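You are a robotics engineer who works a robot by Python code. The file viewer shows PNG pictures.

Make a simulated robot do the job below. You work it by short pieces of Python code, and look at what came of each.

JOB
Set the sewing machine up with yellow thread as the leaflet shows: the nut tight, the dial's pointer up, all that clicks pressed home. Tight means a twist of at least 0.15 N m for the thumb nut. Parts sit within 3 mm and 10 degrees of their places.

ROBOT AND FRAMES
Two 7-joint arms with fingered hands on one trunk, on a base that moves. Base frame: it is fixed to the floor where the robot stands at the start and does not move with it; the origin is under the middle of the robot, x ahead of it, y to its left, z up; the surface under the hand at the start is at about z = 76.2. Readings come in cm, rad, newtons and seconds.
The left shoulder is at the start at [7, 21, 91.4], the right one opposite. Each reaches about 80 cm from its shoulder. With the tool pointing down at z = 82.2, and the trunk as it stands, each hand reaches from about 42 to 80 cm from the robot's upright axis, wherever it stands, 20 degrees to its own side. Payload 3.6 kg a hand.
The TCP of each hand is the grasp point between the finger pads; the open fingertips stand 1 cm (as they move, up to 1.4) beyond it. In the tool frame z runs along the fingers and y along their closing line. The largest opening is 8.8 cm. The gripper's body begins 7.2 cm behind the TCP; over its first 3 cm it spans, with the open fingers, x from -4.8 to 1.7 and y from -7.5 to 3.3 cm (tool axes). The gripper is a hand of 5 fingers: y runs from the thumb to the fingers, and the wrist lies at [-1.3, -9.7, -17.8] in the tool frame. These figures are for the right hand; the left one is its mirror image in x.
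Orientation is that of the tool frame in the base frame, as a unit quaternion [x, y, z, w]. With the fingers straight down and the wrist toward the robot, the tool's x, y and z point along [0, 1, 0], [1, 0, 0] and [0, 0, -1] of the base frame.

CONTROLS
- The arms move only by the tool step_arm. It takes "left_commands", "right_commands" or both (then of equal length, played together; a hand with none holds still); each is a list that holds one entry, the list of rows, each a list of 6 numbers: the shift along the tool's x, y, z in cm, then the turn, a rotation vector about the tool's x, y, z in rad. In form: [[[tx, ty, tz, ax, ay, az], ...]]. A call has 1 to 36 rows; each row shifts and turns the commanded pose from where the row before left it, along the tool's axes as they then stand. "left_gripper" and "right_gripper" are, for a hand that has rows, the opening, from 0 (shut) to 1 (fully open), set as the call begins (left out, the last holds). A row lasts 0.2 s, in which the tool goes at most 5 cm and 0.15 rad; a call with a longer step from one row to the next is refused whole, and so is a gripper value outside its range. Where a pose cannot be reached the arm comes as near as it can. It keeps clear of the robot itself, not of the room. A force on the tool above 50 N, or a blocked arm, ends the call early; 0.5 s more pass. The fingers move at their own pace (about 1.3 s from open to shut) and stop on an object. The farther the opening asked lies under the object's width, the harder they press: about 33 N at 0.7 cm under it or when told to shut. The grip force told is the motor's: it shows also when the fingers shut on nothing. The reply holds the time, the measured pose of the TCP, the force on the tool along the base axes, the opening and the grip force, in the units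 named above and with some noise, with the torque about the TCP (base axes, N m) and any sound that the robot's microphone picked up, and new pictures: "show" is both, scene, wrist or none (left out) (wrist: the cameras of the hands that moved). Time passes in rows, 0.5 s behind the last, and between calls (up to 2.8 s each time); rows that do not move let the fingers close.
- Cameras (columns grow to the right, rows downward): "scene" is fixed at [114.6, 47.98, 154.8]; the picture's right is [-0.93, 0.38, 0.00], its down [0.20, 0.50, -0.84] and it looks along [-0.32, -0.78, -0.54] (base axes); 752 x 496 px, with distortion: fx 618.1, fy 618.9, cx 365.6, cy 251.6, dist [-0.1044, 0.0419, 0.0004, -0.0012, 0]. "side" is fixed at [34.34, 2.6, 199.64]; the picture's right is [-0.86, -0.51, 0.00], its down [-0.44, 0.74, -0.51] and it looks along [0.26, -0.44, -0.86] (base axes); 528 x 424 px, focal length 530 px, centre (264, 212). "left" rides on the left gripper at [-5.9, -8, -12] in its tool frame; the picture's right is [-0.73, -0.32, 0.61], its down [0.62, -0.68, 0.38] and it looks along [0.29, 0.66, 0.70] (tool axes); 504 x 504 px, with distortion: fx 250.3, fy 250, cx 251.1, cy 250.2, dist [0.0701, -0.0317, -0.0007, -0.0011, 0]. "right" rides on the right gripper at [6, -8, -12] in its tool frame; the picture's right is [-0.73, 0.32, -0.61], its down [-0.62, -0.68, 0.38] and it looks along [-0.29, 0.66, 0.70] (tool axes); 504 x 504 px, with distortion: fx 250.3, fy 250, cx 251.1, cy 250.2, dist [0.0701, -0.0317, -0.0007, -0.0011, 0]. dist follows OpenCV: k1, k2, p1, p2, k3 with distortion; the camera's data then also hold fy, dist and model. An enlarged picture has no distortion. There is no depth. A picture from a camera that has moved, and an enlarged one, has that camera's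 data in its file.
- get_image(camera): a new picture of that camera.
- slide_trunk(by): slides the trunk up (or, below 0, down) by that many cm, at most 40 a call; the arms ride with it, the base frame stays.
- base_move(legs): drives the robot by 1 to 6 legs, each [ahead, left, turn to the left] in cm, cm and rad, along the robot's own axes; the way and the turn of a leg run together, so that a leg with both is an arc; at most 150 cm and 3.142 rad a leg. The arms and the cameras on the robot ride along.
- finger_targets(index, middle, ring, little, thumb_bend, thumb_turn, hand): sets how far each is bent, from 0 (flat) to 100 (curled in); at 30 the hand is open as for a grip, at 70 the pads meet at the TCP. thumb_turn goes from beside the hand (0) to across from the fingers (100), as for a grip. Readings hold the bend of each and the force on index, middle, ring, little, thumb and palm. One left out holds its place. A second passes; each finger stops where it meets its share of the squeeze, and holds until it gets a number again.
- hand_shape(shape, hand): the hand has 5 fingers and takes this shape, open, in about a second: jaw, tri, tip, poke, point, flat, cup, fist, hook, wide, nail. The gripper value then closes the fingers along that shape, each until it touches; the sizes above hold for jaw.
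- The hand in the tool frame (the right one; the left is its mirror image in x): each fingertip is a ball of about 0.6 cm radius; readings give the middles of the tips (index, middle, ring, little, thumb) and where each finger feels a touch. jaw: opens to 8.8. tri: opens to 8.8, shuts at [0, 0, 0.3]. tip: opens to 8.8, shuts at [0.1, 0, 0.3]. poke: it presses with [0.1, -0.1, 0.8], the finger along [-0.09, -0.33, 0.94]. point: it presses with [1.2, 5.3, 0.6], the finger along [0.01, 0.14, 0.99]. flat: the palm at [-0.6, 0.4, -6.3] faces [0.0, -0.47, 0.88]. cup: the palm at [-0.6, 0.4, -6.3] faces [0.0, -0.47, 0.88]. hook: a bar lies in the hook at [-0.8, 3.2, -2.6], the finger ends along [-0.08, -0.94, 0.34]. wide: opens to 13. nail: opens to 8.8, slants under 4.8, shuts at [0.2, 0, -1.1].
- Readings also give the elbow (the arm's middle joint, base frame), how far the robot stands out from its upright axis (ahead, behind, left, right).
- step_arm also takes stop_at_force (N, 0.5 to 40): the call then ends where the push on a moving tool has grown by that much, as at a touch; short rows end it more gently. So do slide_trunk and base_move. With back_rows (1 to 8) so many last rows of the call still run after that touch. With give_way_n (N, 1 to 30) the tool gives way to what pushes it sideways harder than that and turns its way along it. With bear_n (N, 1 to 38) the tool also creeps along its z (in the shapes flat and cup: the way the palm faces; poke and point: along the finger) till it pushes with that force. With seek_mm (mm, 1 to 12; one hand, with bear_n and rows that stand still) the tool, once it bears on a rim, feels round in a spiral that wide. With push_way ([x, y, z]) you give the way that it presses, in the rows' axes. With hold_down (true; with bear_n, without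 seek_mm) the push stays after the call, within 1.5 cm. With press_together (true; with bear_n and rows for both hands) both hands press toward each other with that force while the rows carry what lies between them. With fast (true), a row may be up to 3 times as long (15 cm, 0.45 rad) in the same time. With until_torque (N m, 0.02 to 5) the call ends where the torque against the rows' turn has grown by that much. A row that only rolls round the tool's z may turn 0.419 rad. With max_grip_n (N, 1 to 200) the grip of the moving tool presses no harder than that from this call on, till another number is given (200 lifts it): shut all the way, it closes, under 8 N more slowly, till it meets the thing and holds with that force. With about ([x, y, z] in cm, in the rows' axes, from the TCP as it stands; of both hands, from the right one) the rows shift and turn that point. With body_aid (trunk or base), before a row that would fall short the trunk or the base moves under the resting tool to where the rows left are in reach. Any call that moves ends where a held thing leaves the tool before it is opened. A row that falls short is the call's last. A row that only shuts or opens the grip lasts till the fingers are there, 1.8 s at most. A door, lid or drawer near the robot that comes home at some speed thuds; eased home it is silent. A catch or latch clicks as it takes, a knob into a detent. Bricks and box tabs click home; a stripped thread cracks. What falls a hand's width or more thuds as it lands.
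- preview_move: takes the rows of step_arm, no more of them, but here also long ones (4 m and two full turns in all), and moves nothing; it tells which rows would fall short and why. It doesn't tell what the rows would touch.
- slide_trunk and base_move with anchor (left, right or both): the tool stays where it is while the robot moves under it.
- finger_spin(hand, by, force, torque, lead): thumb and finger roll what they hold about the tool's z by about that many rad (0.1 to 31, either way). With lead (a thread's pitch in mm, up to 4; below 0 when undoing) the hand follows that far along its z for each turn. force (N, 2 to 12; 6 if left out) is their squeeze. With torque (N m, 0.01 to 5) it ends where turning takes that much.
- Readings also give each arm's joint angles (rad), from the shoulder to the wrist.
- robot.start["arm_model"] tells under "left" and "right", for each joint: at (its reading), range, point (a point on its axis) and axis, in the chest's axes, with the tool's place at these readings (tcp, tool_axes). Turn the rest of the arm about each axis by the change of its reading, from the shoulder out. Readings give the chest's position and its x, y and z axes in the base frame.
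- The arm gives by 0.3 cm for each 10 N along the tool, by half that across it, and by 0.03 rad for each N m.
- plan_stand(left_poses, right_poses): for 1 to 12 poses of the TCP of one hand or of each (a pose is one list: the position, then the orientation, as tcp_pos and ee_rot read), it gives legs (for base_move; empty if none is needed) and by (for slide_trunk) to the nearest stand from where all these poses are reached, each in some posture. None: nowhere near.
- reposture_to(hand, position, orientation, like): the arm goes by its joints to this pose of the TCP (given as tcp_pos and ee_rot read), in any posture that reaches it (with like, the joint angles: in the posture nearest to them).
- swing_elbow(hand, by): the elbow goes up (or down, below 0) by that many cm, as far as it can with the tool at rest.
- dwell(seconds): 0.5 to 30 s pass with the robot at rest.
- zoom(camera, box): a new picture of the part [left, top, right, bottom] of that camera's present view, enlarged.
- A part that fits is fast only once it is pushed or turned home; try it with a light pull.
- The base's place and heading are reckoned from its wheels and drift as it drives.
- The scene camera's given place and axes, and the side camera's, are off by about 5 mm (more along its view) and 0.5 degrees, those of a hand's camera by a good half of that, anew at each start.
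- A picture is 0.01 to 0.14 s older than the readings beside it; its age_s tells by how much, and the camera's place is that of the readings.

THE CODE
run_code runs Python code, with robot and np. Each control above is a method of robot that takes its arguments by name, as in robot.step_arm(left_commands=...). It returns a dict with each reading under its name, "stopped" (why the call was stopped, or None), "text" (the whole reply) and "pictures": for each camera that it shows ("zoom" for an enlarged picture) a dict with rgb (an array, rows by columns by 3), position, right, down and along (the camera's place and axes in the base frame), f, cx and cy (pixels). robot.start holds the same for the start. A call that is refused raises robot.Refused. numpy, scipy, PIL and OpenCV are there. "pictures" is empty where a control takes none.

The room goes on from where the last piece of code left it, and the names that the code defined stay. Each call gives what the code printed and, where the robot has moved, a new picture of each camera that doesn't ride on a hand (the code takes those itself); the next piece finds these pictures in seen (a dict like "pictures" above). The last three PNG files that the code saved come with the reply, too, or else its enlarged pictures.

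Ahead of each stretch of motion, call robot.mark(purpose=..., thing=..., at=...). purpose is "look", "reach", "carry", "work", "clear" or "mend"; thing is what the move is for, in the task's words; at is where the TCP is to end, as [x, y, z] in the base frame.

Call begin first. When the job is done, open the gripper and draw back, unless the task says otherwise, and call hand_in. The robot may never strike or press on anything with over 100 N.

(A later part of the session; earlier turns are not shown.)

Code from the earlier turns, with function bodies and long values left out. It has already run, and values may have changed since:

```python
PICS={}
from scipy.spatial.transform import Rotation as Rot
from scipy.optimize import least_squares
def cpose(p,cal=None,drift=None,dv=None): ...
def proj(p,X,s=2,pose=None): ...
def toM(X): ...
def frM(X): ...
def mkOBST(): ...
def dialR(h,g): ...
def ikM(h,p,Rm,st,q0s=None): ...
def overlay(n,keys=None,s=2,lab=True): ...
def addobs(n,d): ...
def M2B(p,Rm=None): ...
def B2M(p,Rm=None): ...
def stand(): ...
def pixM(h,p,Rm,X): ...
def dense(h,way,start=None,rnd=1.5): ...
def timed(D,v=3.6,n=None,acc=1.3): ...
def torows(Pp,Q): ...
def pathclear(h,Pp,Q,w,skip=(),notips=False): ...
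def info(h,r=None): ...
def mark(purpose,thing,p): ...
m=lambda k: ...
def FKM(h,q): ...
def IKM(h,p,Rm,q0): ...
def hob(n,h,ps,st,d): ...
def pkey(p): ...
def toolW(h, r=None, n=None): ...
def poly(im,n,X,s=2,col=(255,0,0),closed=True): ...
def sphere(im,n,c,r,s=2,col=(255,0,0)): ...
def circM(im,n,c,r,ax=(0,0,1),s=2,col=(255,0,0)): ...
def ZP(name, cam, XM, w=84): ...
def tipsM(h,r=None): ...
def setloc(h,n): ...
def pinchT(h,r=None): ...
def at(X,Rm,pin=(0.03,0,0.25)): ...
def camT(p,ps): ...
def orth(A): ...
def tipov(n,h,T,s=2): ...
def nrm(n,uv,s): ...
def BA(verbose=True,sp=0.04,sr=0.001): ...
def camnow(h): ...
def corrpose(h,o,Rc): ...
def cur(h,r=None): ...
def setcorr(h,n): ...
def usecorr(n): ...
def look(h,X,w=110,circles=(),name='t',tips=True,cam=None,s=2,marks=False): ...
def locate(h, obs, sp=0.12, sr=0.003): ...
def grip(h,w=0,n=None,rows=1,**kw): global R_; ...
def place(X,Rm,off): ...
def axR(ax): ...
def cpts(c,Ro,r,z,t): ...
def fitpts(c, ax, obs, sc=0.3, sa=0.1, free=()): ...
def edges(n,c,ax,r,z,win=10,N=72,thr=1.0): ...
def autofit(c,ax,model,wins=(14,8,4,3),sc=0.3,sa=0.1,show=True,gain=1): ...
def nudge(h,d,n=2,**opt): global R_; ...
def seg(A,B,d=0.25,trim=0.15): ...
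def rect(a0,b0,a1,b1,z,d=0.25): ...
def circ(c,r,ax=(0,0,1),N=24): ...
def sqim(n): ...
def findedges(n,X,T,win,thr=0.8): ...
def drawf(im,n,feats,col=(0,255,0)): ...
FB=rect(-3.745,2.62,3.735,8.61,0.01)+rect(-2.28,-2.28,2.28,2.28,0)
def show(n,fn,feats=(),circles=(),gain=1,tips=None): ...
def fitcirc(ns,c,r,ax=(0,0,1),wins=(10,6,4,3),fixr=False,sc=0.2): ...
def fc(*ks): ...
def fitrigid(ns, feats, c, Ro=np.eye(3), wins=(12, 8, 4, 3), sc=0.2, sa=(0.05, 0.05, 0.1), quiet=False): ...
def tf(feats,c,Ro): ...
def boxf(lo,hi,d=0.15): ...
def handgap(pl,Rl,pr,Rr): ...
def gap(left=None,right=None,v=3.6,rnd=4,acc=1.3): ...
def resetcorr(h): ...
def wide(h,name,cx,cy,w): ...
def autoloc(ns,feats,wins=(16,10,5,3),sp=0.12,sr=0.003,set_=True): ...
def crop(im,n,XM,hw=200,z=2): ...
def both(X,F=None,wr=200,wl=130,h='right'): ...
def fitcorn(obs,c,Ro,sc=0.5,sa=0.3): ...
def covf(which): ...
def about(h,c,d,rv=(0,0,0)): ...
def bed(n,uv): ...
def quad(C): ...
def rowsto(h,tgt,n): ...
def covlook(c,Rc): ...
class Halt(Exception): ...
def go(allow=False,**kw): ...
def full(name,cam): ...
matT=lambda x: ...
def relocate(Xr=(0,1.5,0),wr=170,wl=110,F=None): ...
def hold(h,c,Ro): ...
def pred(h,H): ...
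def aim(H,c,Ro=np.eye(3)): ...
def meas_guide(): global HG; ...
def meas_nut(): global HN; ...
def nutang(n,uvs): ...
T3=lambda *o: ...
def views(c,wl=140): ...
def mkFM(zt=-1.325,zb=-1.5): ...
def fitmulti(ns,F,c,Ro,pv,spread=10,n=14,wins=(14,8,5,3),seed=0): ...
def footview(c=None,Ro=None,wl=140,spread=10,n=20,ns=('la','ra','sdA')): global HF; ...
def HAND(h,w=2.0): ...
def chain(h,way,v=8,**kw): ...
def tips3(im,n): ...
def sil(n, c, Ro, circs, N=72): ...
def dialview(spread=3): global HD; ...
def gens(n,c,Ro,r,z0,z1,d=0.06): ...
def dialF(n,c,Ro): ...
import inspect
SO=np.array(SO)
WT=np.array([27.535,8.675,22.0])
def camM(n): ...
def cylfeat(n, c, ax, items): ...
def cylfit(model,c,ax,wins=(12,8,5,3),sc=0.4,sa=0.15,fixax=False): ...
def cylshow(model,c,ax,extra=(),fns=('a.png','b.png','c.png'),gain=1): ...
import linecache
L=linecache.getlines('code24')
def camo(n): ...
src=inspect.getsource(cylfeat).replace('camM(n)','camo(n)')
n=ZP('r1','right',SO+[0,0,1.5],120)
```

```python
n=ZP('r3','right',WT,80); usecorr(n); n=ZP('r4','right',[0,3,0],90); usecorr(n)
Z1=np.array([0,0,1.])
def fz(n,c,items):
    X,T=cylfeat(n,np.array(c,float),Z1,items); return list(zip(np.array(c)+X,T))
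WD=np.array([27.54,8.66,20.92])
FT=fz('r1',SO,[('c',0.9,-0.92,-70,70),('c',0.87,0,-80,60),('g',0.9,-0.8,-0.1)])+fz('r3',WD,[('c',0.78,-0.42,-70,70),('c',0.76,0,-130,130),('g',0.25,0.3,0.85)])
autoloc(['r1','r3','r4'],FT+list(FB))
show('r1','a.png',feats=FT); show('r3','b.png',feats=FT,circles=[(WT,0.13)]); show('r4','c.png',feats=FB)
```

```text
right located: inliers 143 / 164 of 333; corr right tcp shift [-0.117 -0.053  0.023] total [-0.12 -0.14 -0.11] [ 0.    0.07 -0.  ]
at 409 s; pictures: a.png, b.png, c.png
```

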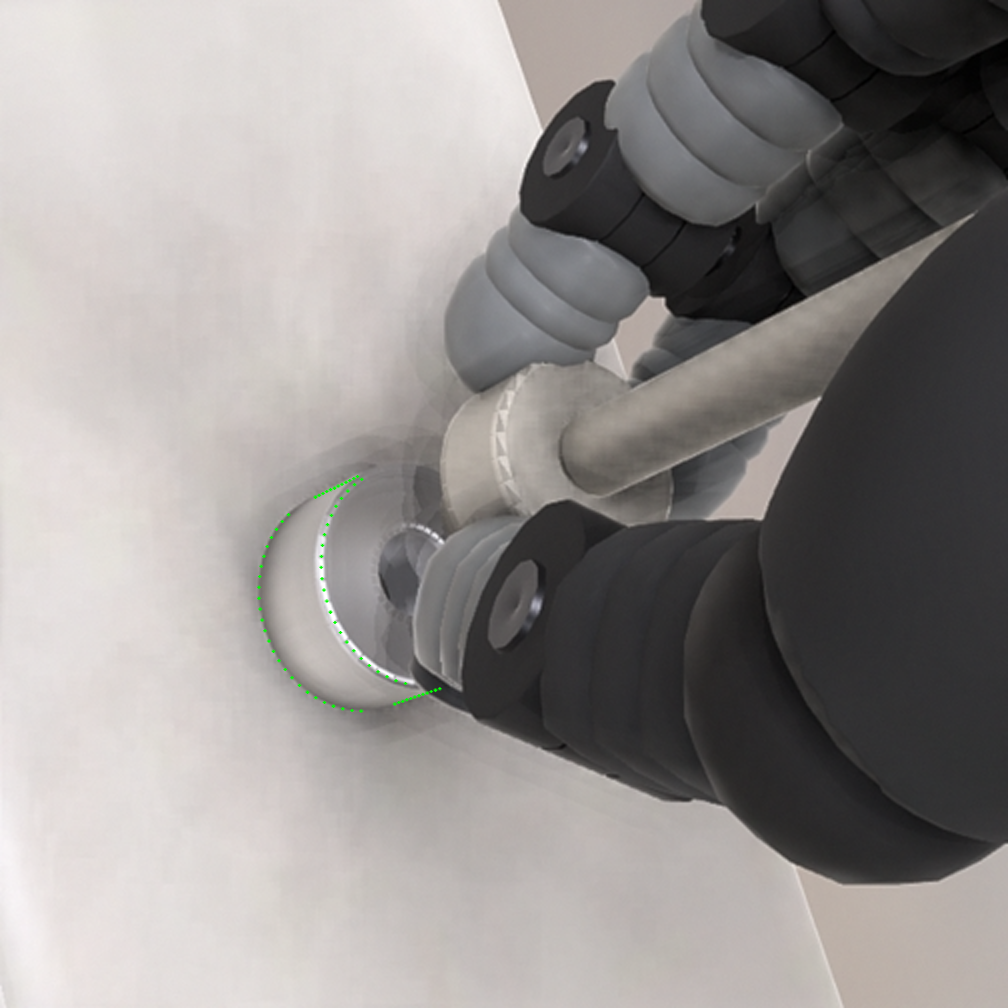

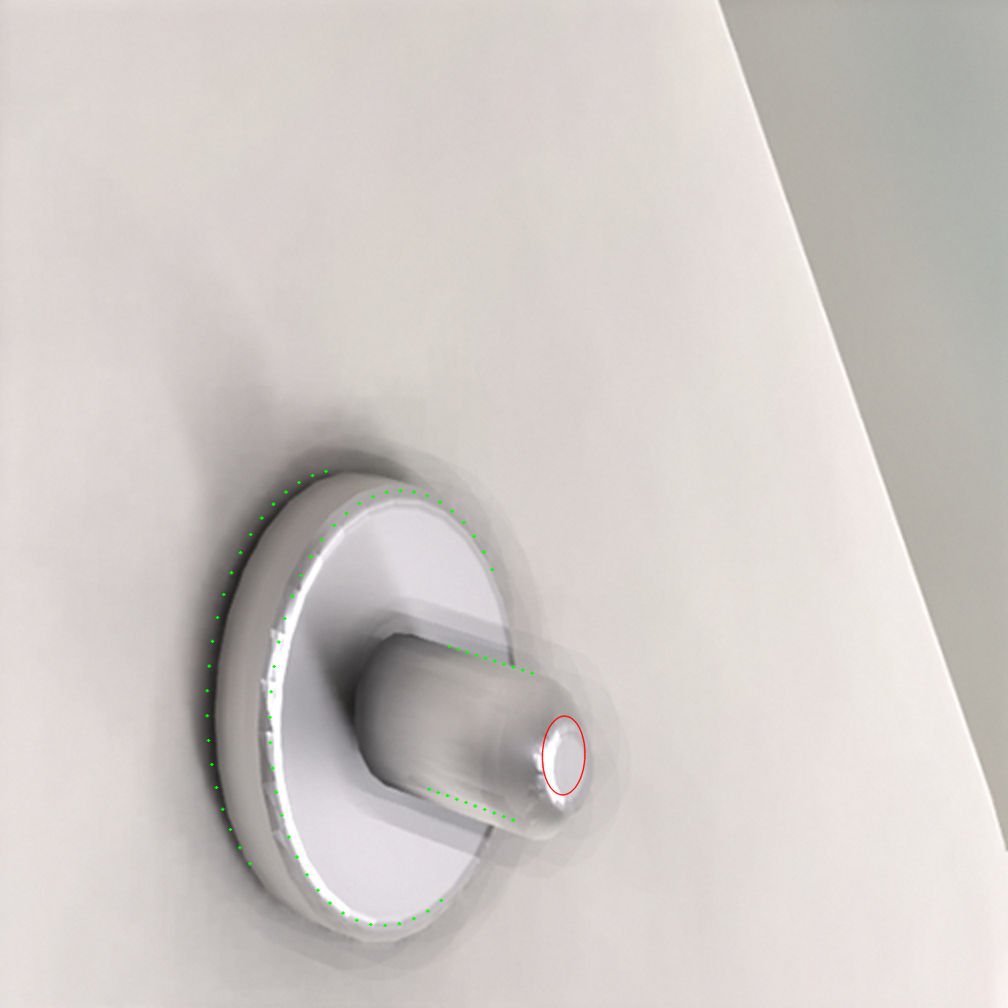

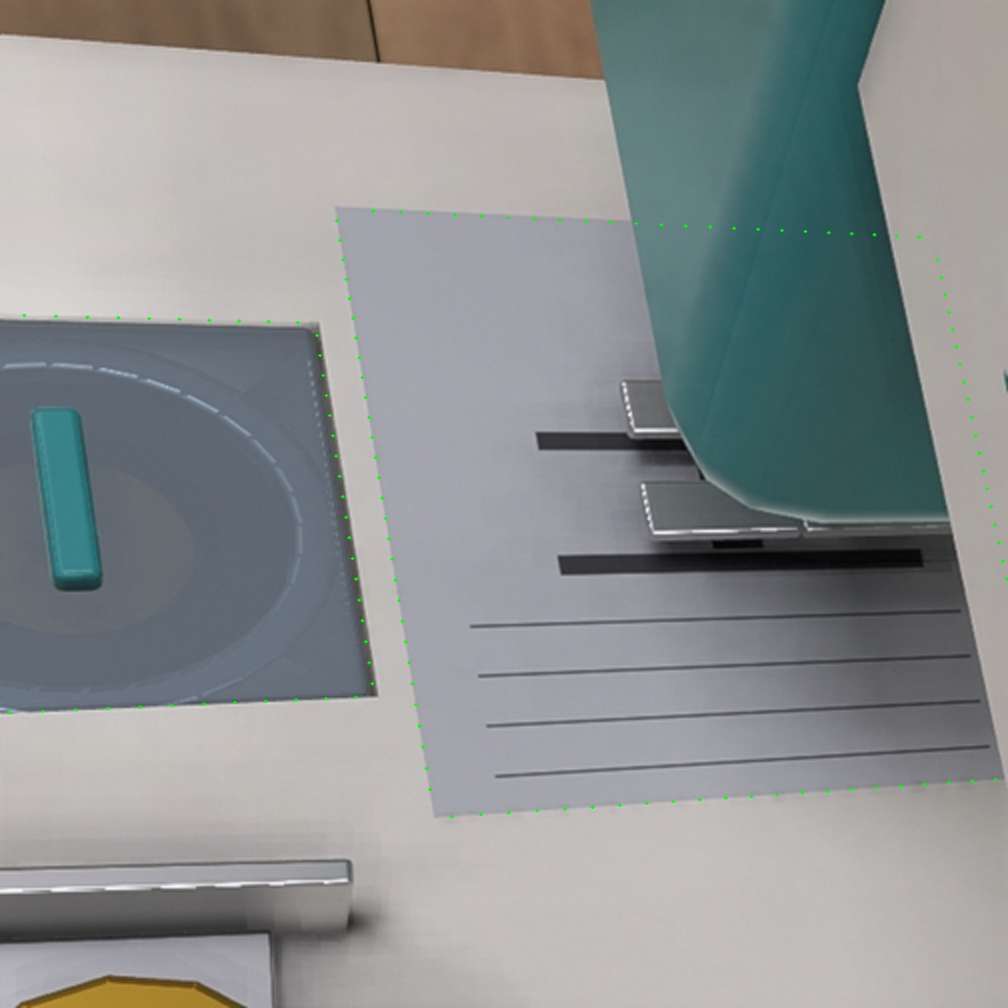

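```python
c0,e=T3(('r1',(593,455)),('s2',(681,325))); print(c0,e)
MP={'r1':[('g',0.3,0.3,2.0),('c',0.8,-0.72,-50,35),('c',0.3,0,-70,70),('c',0.78,0,100,150)],
    's1':[('g',0.3,0.3,5.0)],
    's2':[('g',0.3,0.3,2.0),('c',0.3,0,-70,70),('c',0.8,-0.74,-40,40),('g',0.3,-1.3,-1.08)]}
c,ax=cylfit(MP,c0,[-0.03,0.03,1],wins=(20,12,8,5,3))
cylshow(MP,c,ax,extra=[(SO,0.32)])
print('peg end',c-1.5*ax, 'SO',SO); p,Rm=cur('right'); print(Rm.T@(c-p),Rm.T@ax)
```

```text
[17.201  8.742 23.834] [0.01 0.01]
c [17.2    8.715 23.852] ax [-0.028  0.009  1.   ] tilt 1.7 inl 235 / 295
peg end [17.2420664   8.70158256 22.35220674] SO [17.50423711  8.6702002  21.4193062 ]
[-0.0488913   0.32190707 -0.03690177] [ 0.00881257  0.02780883 -0.99957441]
at 409 s; pictures: a.png, b.png, c.png
```

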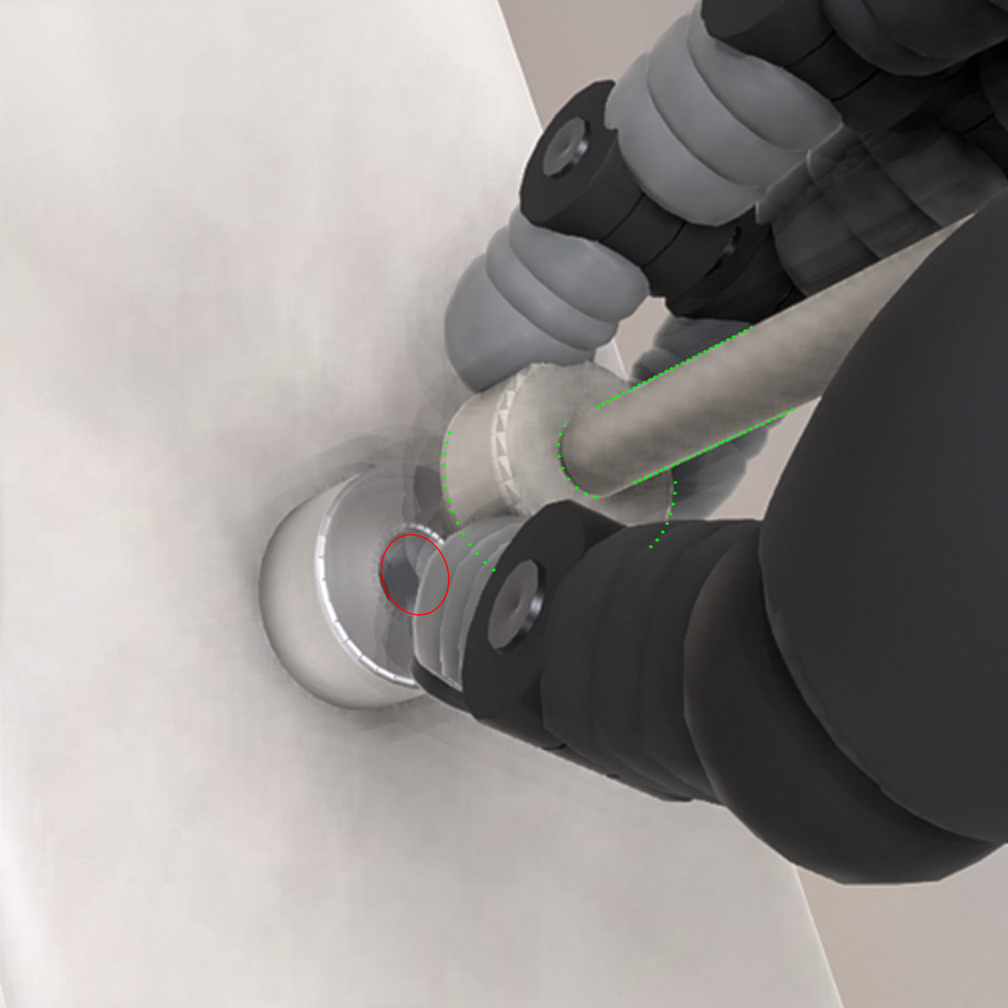

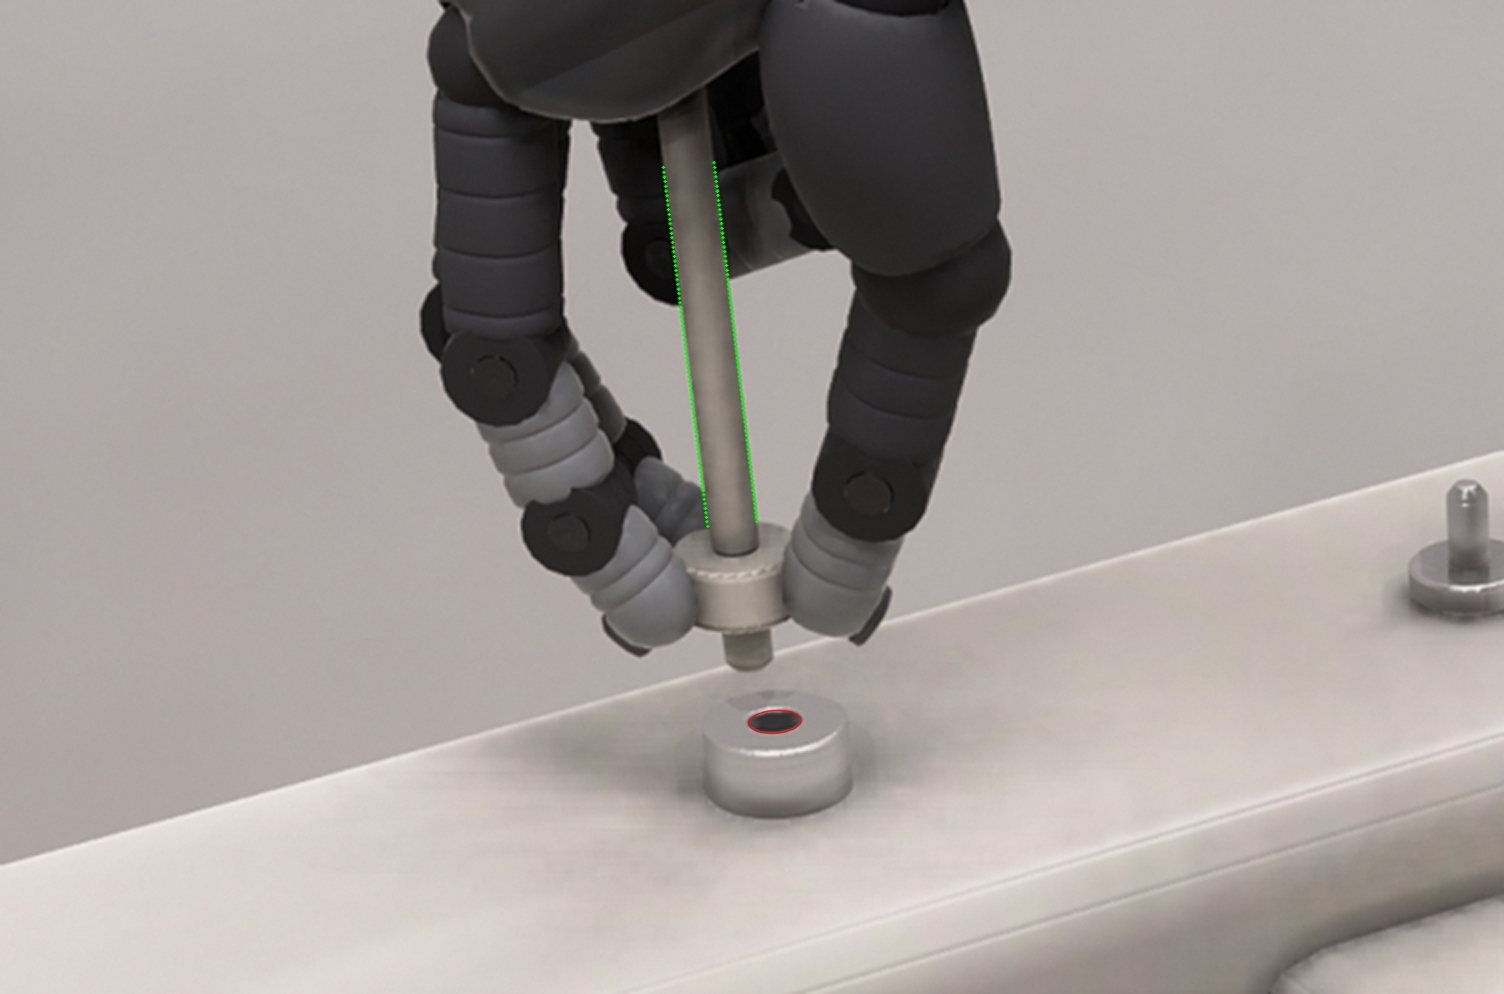

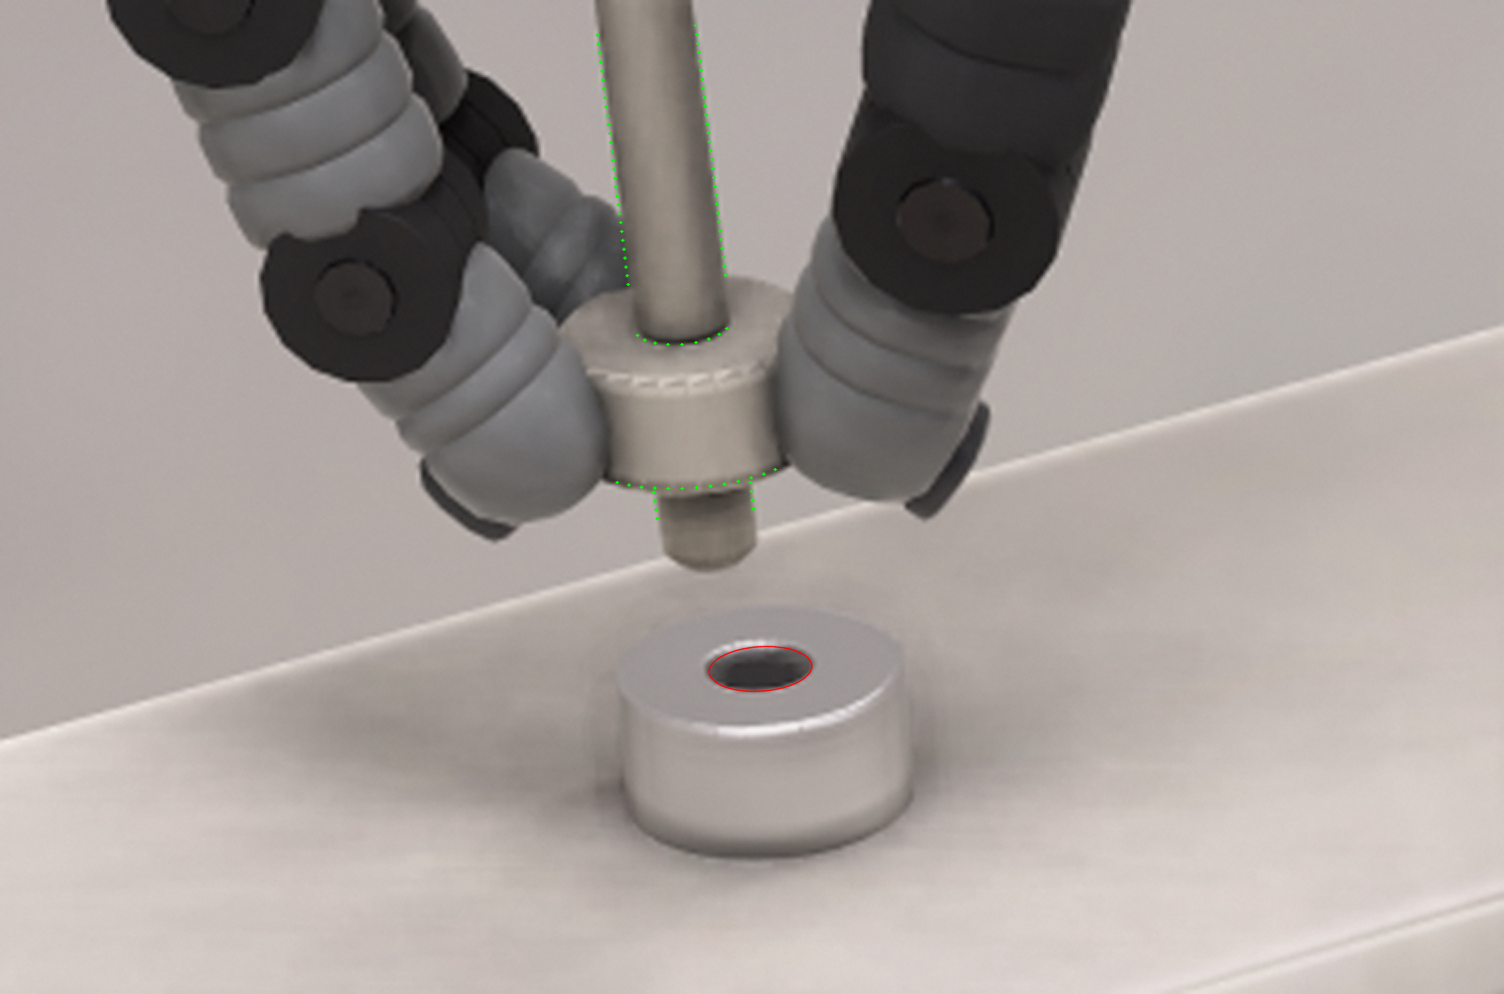

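```python
def Rax(ax):
    ax=np.array(ax,float)/np.linalg.norm(ax); v=np.cross([0,0,1.],ax); s_=np.linalg.norm(v)
    return np.eye(3) if s_<1e-9 else Rot.from_rotvec(v/s_*np.arcsin(s_)).as_matrix()
H=hold('right',c,Rax(ax))
tg=aim(H,SO+[0,0,1.85])
mark('carry','spool pin',tg[0])
go(right=[tg],v=0.4,pad=1)
def meas_pin():
    n=ZP('r1','right',SO+[0,0,1.2],120); usecorr(n); n=ZP('r3','right',WT,80); usecorr(n); n=ZP('r4','right',[0,3,0],90); usecorr(n)
    ZP('s1','scene',SO+[0,0,3.0],100); ZP('s2','scene',SO+[0,0,1.2],50)
    FT=fz('r1',SO,[('c',0.9,-0.92,-70,70),('c',0.87,0,-70,40),('g',0.9,-0.8,-0.3)])+fz('r3',WD,[('c',0.78,-0.37,-70,70),('c',0.76,0,-130,130),('g',0.26,0.3,0.85)])
    autoloc(['r1','r3','r4'],FT+list(FB),wins=(10,5,3))
    c,Ro=pred('right',H)
    c,ax=cylfit(MP,c,Ro[:,2],wins=(14,8,5,3))
    cylshow({k:MP[k] for k in('r1','s2')},c,ax,extra=[(SO,0.32),(SO+[0,0,-0.92],0.9)])
    print('peg end - SO',(c-1.65*ax-SO).round(3)); return c,ax
c,ax=meas_pin()
```

```text
right M [17.8   8.27 23.08] F [-0.3 -0.4 -0.2] w 0.87 grip 11.9 ff [7.4, 7.4, 0.0, 0.0, 11.6, 0.0] q [ 1.56  0.38 -1.53  1.32  1.41 -0.94  0.23]
   tips [0.73, 1.13, 0.31] [-0.16, -1.02, 0.18] stopped None {'right_touch': [[0.49, 0.77, 0.3], [-0.63, 0.78, 0.31], None, None, [-0.08, -0.59, 0.17]], "right joints allow a turn about the tool's z of": [1.745, -0.873]}
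right located: inliers 99 / 121 of 322; corr right tcp shift [-0.035 -0.024  0.095] total [-0.15 -0.16 -0.02] [ 0.12  0.06 -0.24]
c [17.573  8.605 23.204] ax [0.021 0.055 0.998] tilt 3.4 inl 250 / 281
peg end - SO [ 0.034 -0.156  0.137]
at 410 s; pictures: scene, side, a.png, b.png
```

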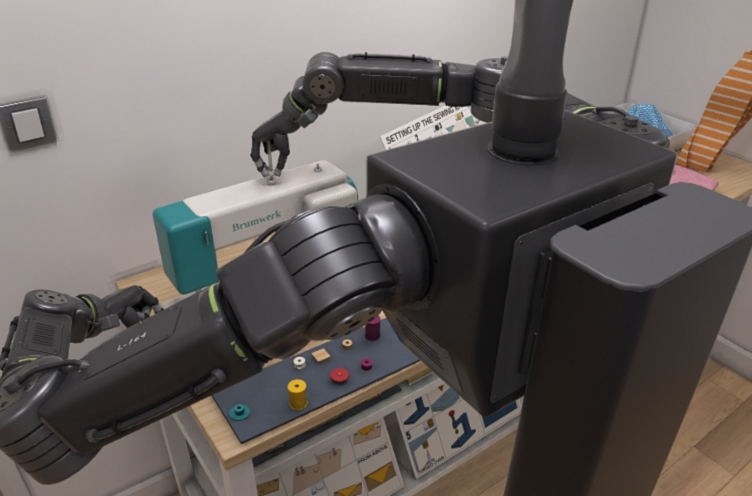

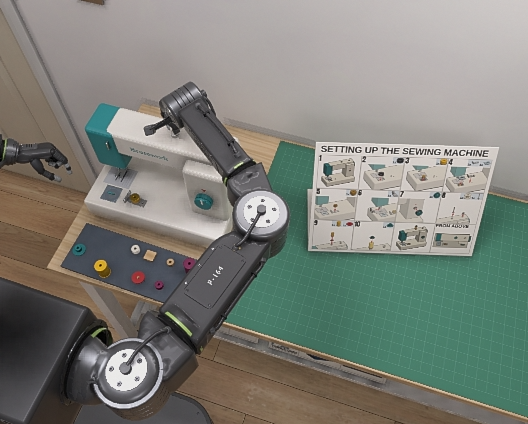

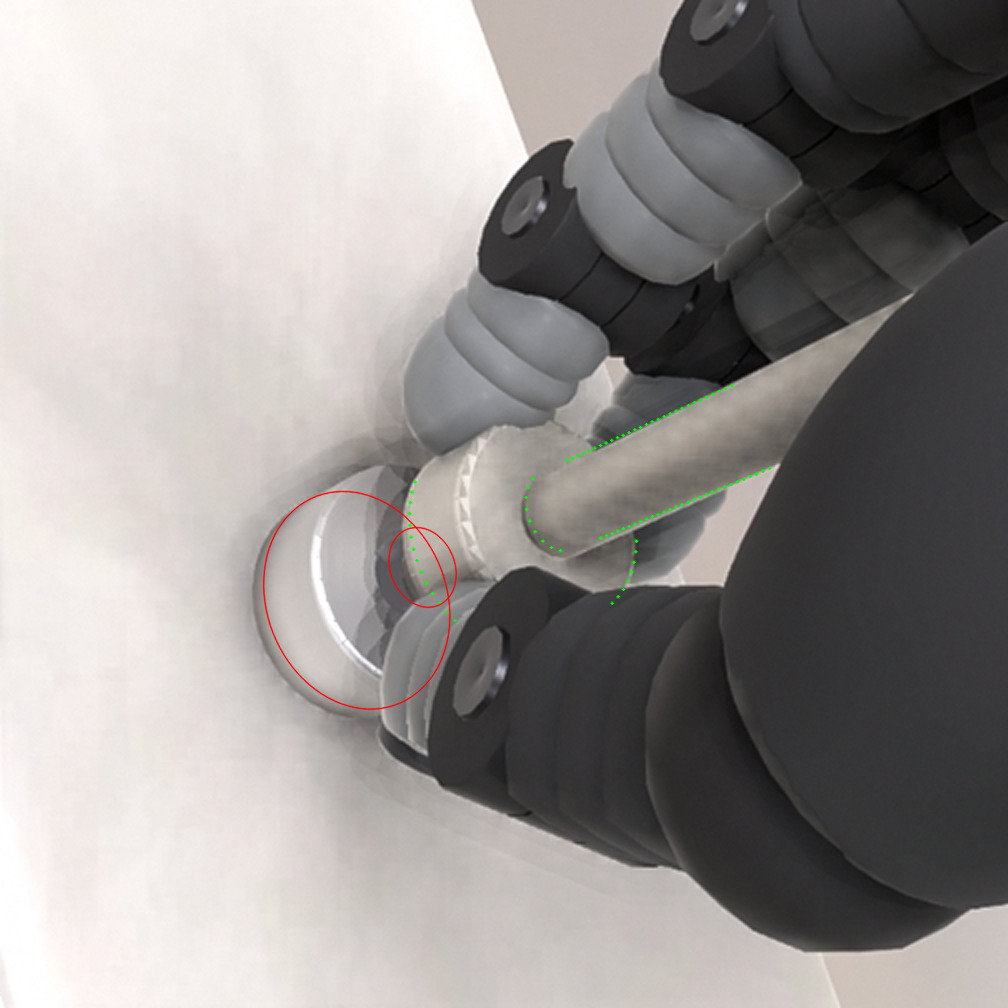

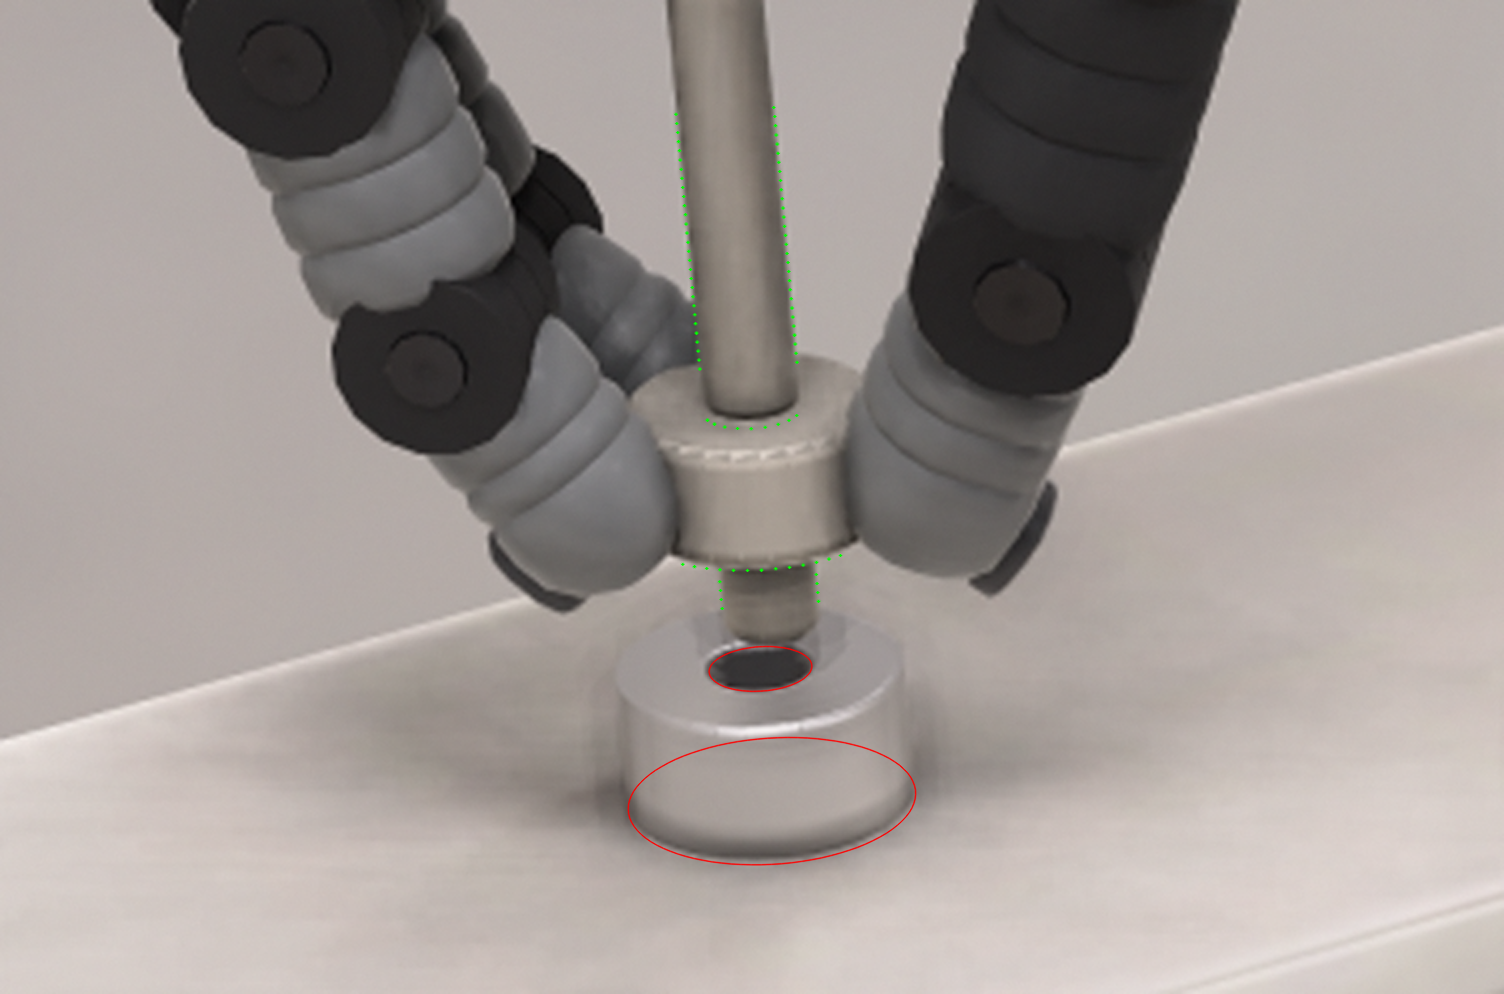

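```python
def jointloc(HF,model,H,h='right',wins=(20,12,8,5,3),sp=0.15,sr=0.004):
    # HF: {hand picture: fixed features}; model: {fixed-camera picture: items of the held part}
    ns=list(HF); n0=ns[0]
    for n in ns: usecorr(n)
    dv=PICS[n0]['dv'].copy(); dv0=dv.copy(); o0,R0=cpose(PICS[n0],dv=dv)
    c0,Ro0=pred(h,H)
    def mv(Xm,x):
        o1,R1=cpose(PICS[n0],dv=x); return o1+((frM(Xm)-o0)@R0)@R1.T
    for w in wins:
        E={}
        for n,F in HF.items():
            X=np.array([f[0] for f in F]); T=np.array([f[1] for f in F]); E[n]=(X,)+tuple(findedges(n,X,T,w))
        G={}
        for n,items in model.items():
            X,T=cylfeat(n,c0,Ro0[:,2],items); X=c0+X; G[n]=(X,)+tuple(findedges(n,toM(mv(X,dv)),T,w))
        def f(d):
            x=dv+d; r=[(x-dv0)/np.array([sp]*3+[sr]*3)]
            for n,(X,ok,Q,Nn) in E.items():
                if ok.sum(): r.append(((proj(n,frM(X[ok]),pose=cpose(PICS[n],dv=x)).reshape(-1,2)-Q[ok])*Nn[ok]).sum(1)/2.5)
            for n,(X,ok,Q,Nn) in G.items():
                if ok.sum(): r.append(((proj(n,mv(X[ok],x)).reshape(-1,2)-Q[ok])*Nn[ok]).sum(1)/2.5)
            return np.concatenate(r)
        def loss(z):
            rho=np.array([np.log1p(z),1/(1+z),-1/(1+z)**2]); rho[:,:6]=np.array([z[:6],np.ones(6),np.zeros(6)]); return rho
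        s=least_squares(f,np.zeros(6),loss=loss,f_scale=max(0.6,w/6),x_scale=[.1]*3+[.003]*3); dv=dv+s.x
        for n in ns: PICS[n]['dv']=dv
    print('inl',int((abs(s.fun[6:])<0.6).sum()),'/',len(s.fun)-6,end=' '); setcorr(h,n0)
    c,Ro=pred(h,H); print('held at',c.round(3),'ax',Ro[:,2].round(3)); return c,Ro[:,2]
FS=fz('r1',SO,[('c',0.9,-0.92,-70,60),('c',0.87,0,-70,40),('g',0.9,-0.8,-0.3,(-1,))])
FW=fz('r3',WD,[('c',0.78,-0.37,-70,70),('c',0.76,0,-130,130),('g',0.26,0.3,0.85)])
c,ax=jointloc({'r1':FS,'r4':list(FB)},{k:MP[k] for k in('s1','s2')},H)
print('peg end - SO',(c-1.65*ax-SO).round(3))
X,T=cylfeat('r1',c,ax,MP['r1']); show('r1','a.png',feats=FS+list(zip(c+X,T)),circles=[(SO,0.32)])
cylshow({'s2':MP['s2']},c,ax,fns=['b.png'],extra=[(SO,0.32)]); show('r4','c.png',feats=FB)
```

```text
inl 297 / 338 corr right tcp shift [-0.029  0.064  0.078] total [-0.18 -0.1   0.06] [ 0.11 -0.04 -0.11]
held at [17.555  8.578 23.294] ax [-0.004 -0.001  1.   ]
peg end - SO [ 0.057 -0.09   0.225]
at 410 s; pictures: a.png, b.png, c.png
```

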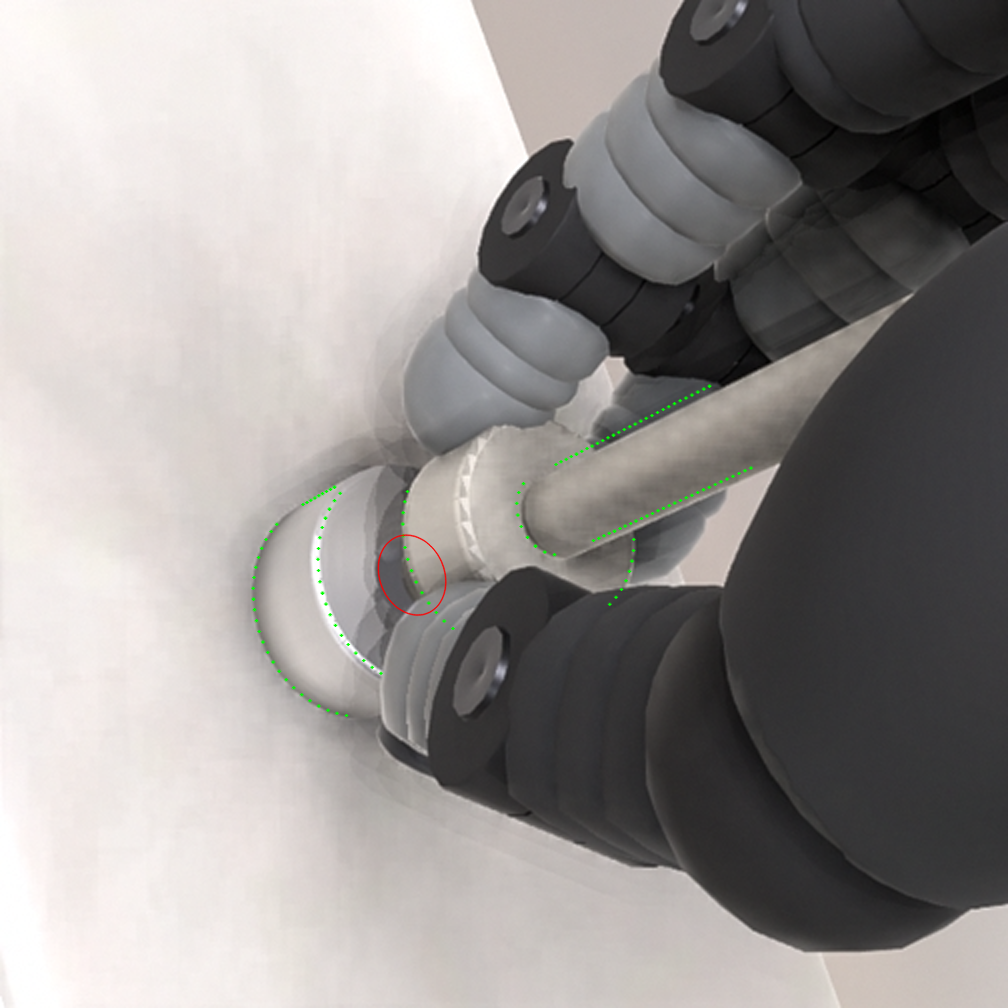

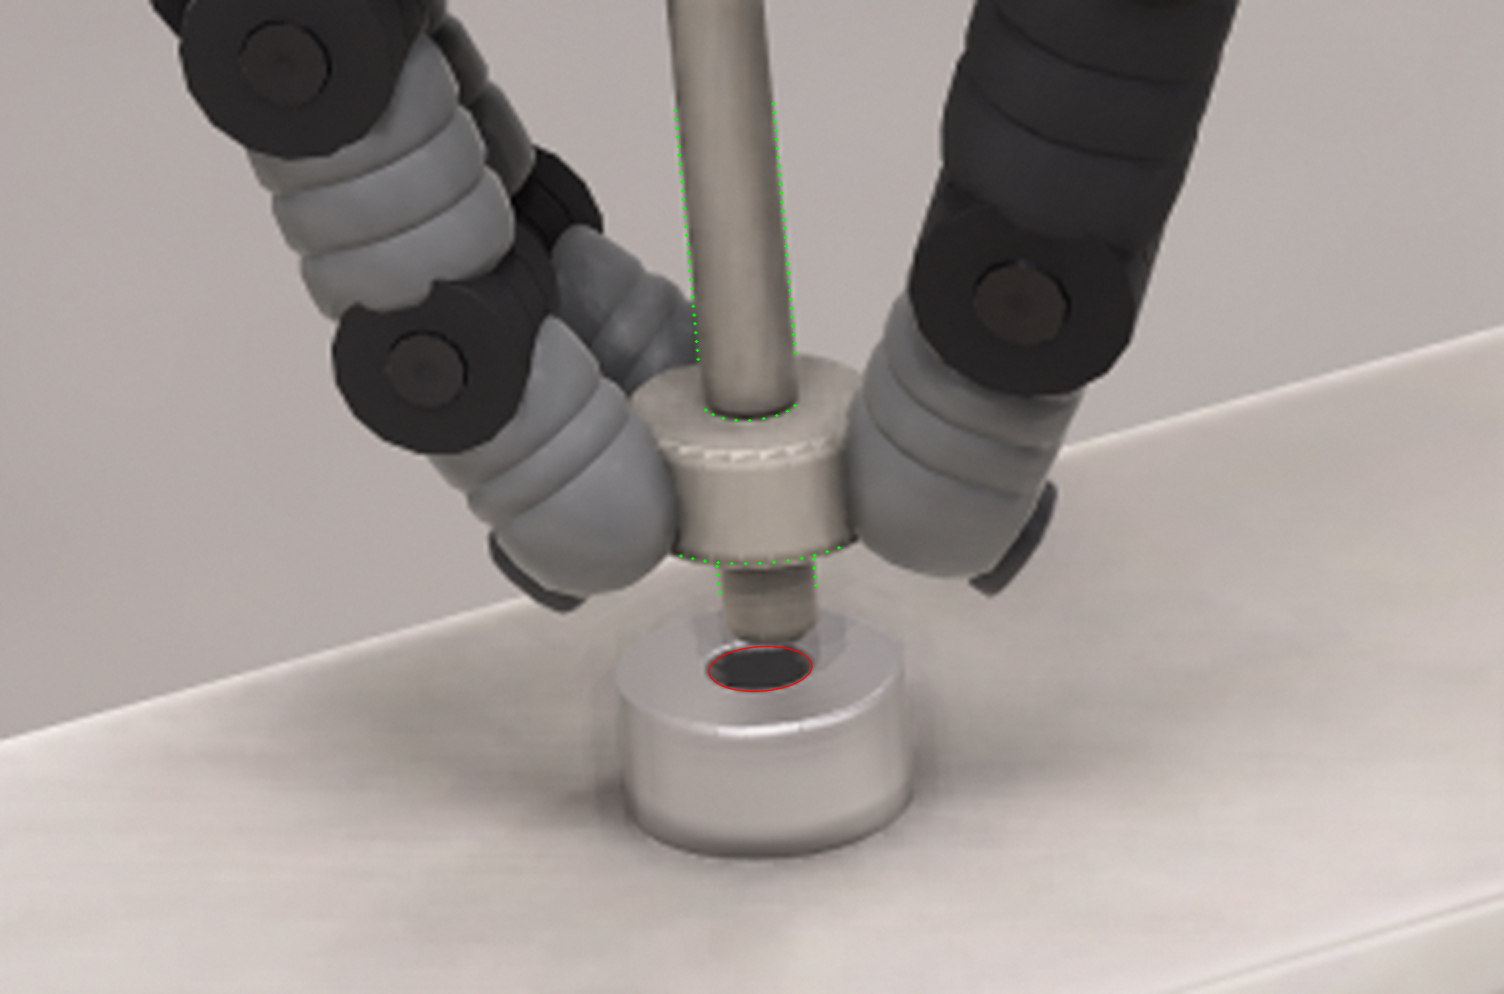

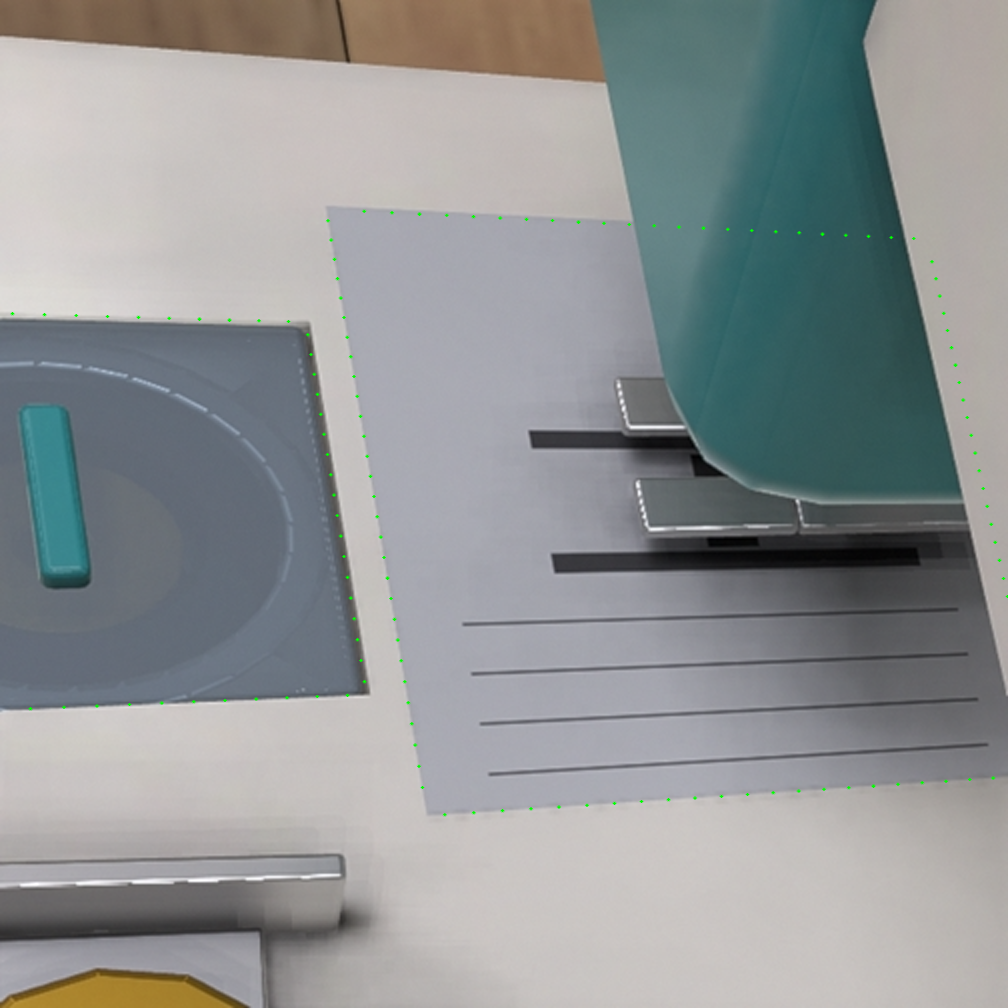

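```python
c,ax=cylfit(MP,c,ax,wins=(12,8,5,3),sa=0.03)
print('peg end - SO',(c-1.65*ax-SO).round(3))
cylshow({k:MP[k] for k in('r1','s2')},c,ax,extra=[(SO,0.32)])
for n in ('r1','s2','d1'):
    d=SO-camo(n); print(n,np.degrees(np.arctan2(d[1],d[0])).round(0),np.degrees(np.arctan2(d[2],np.hypot(*d[:2]))).round(0))
```

```text
c [17.589  8.649 23.238] ax [-0.002  0.003  1.   ] tilt 0.2 inl 254 / 293
peg end - SO [ 0.087 -0.027  0.169]
r1 99.0 -52.0
s2 65.0 -26.0
d1 123.0 -50.0
at 410 s; pictures: a.png, b.png
```

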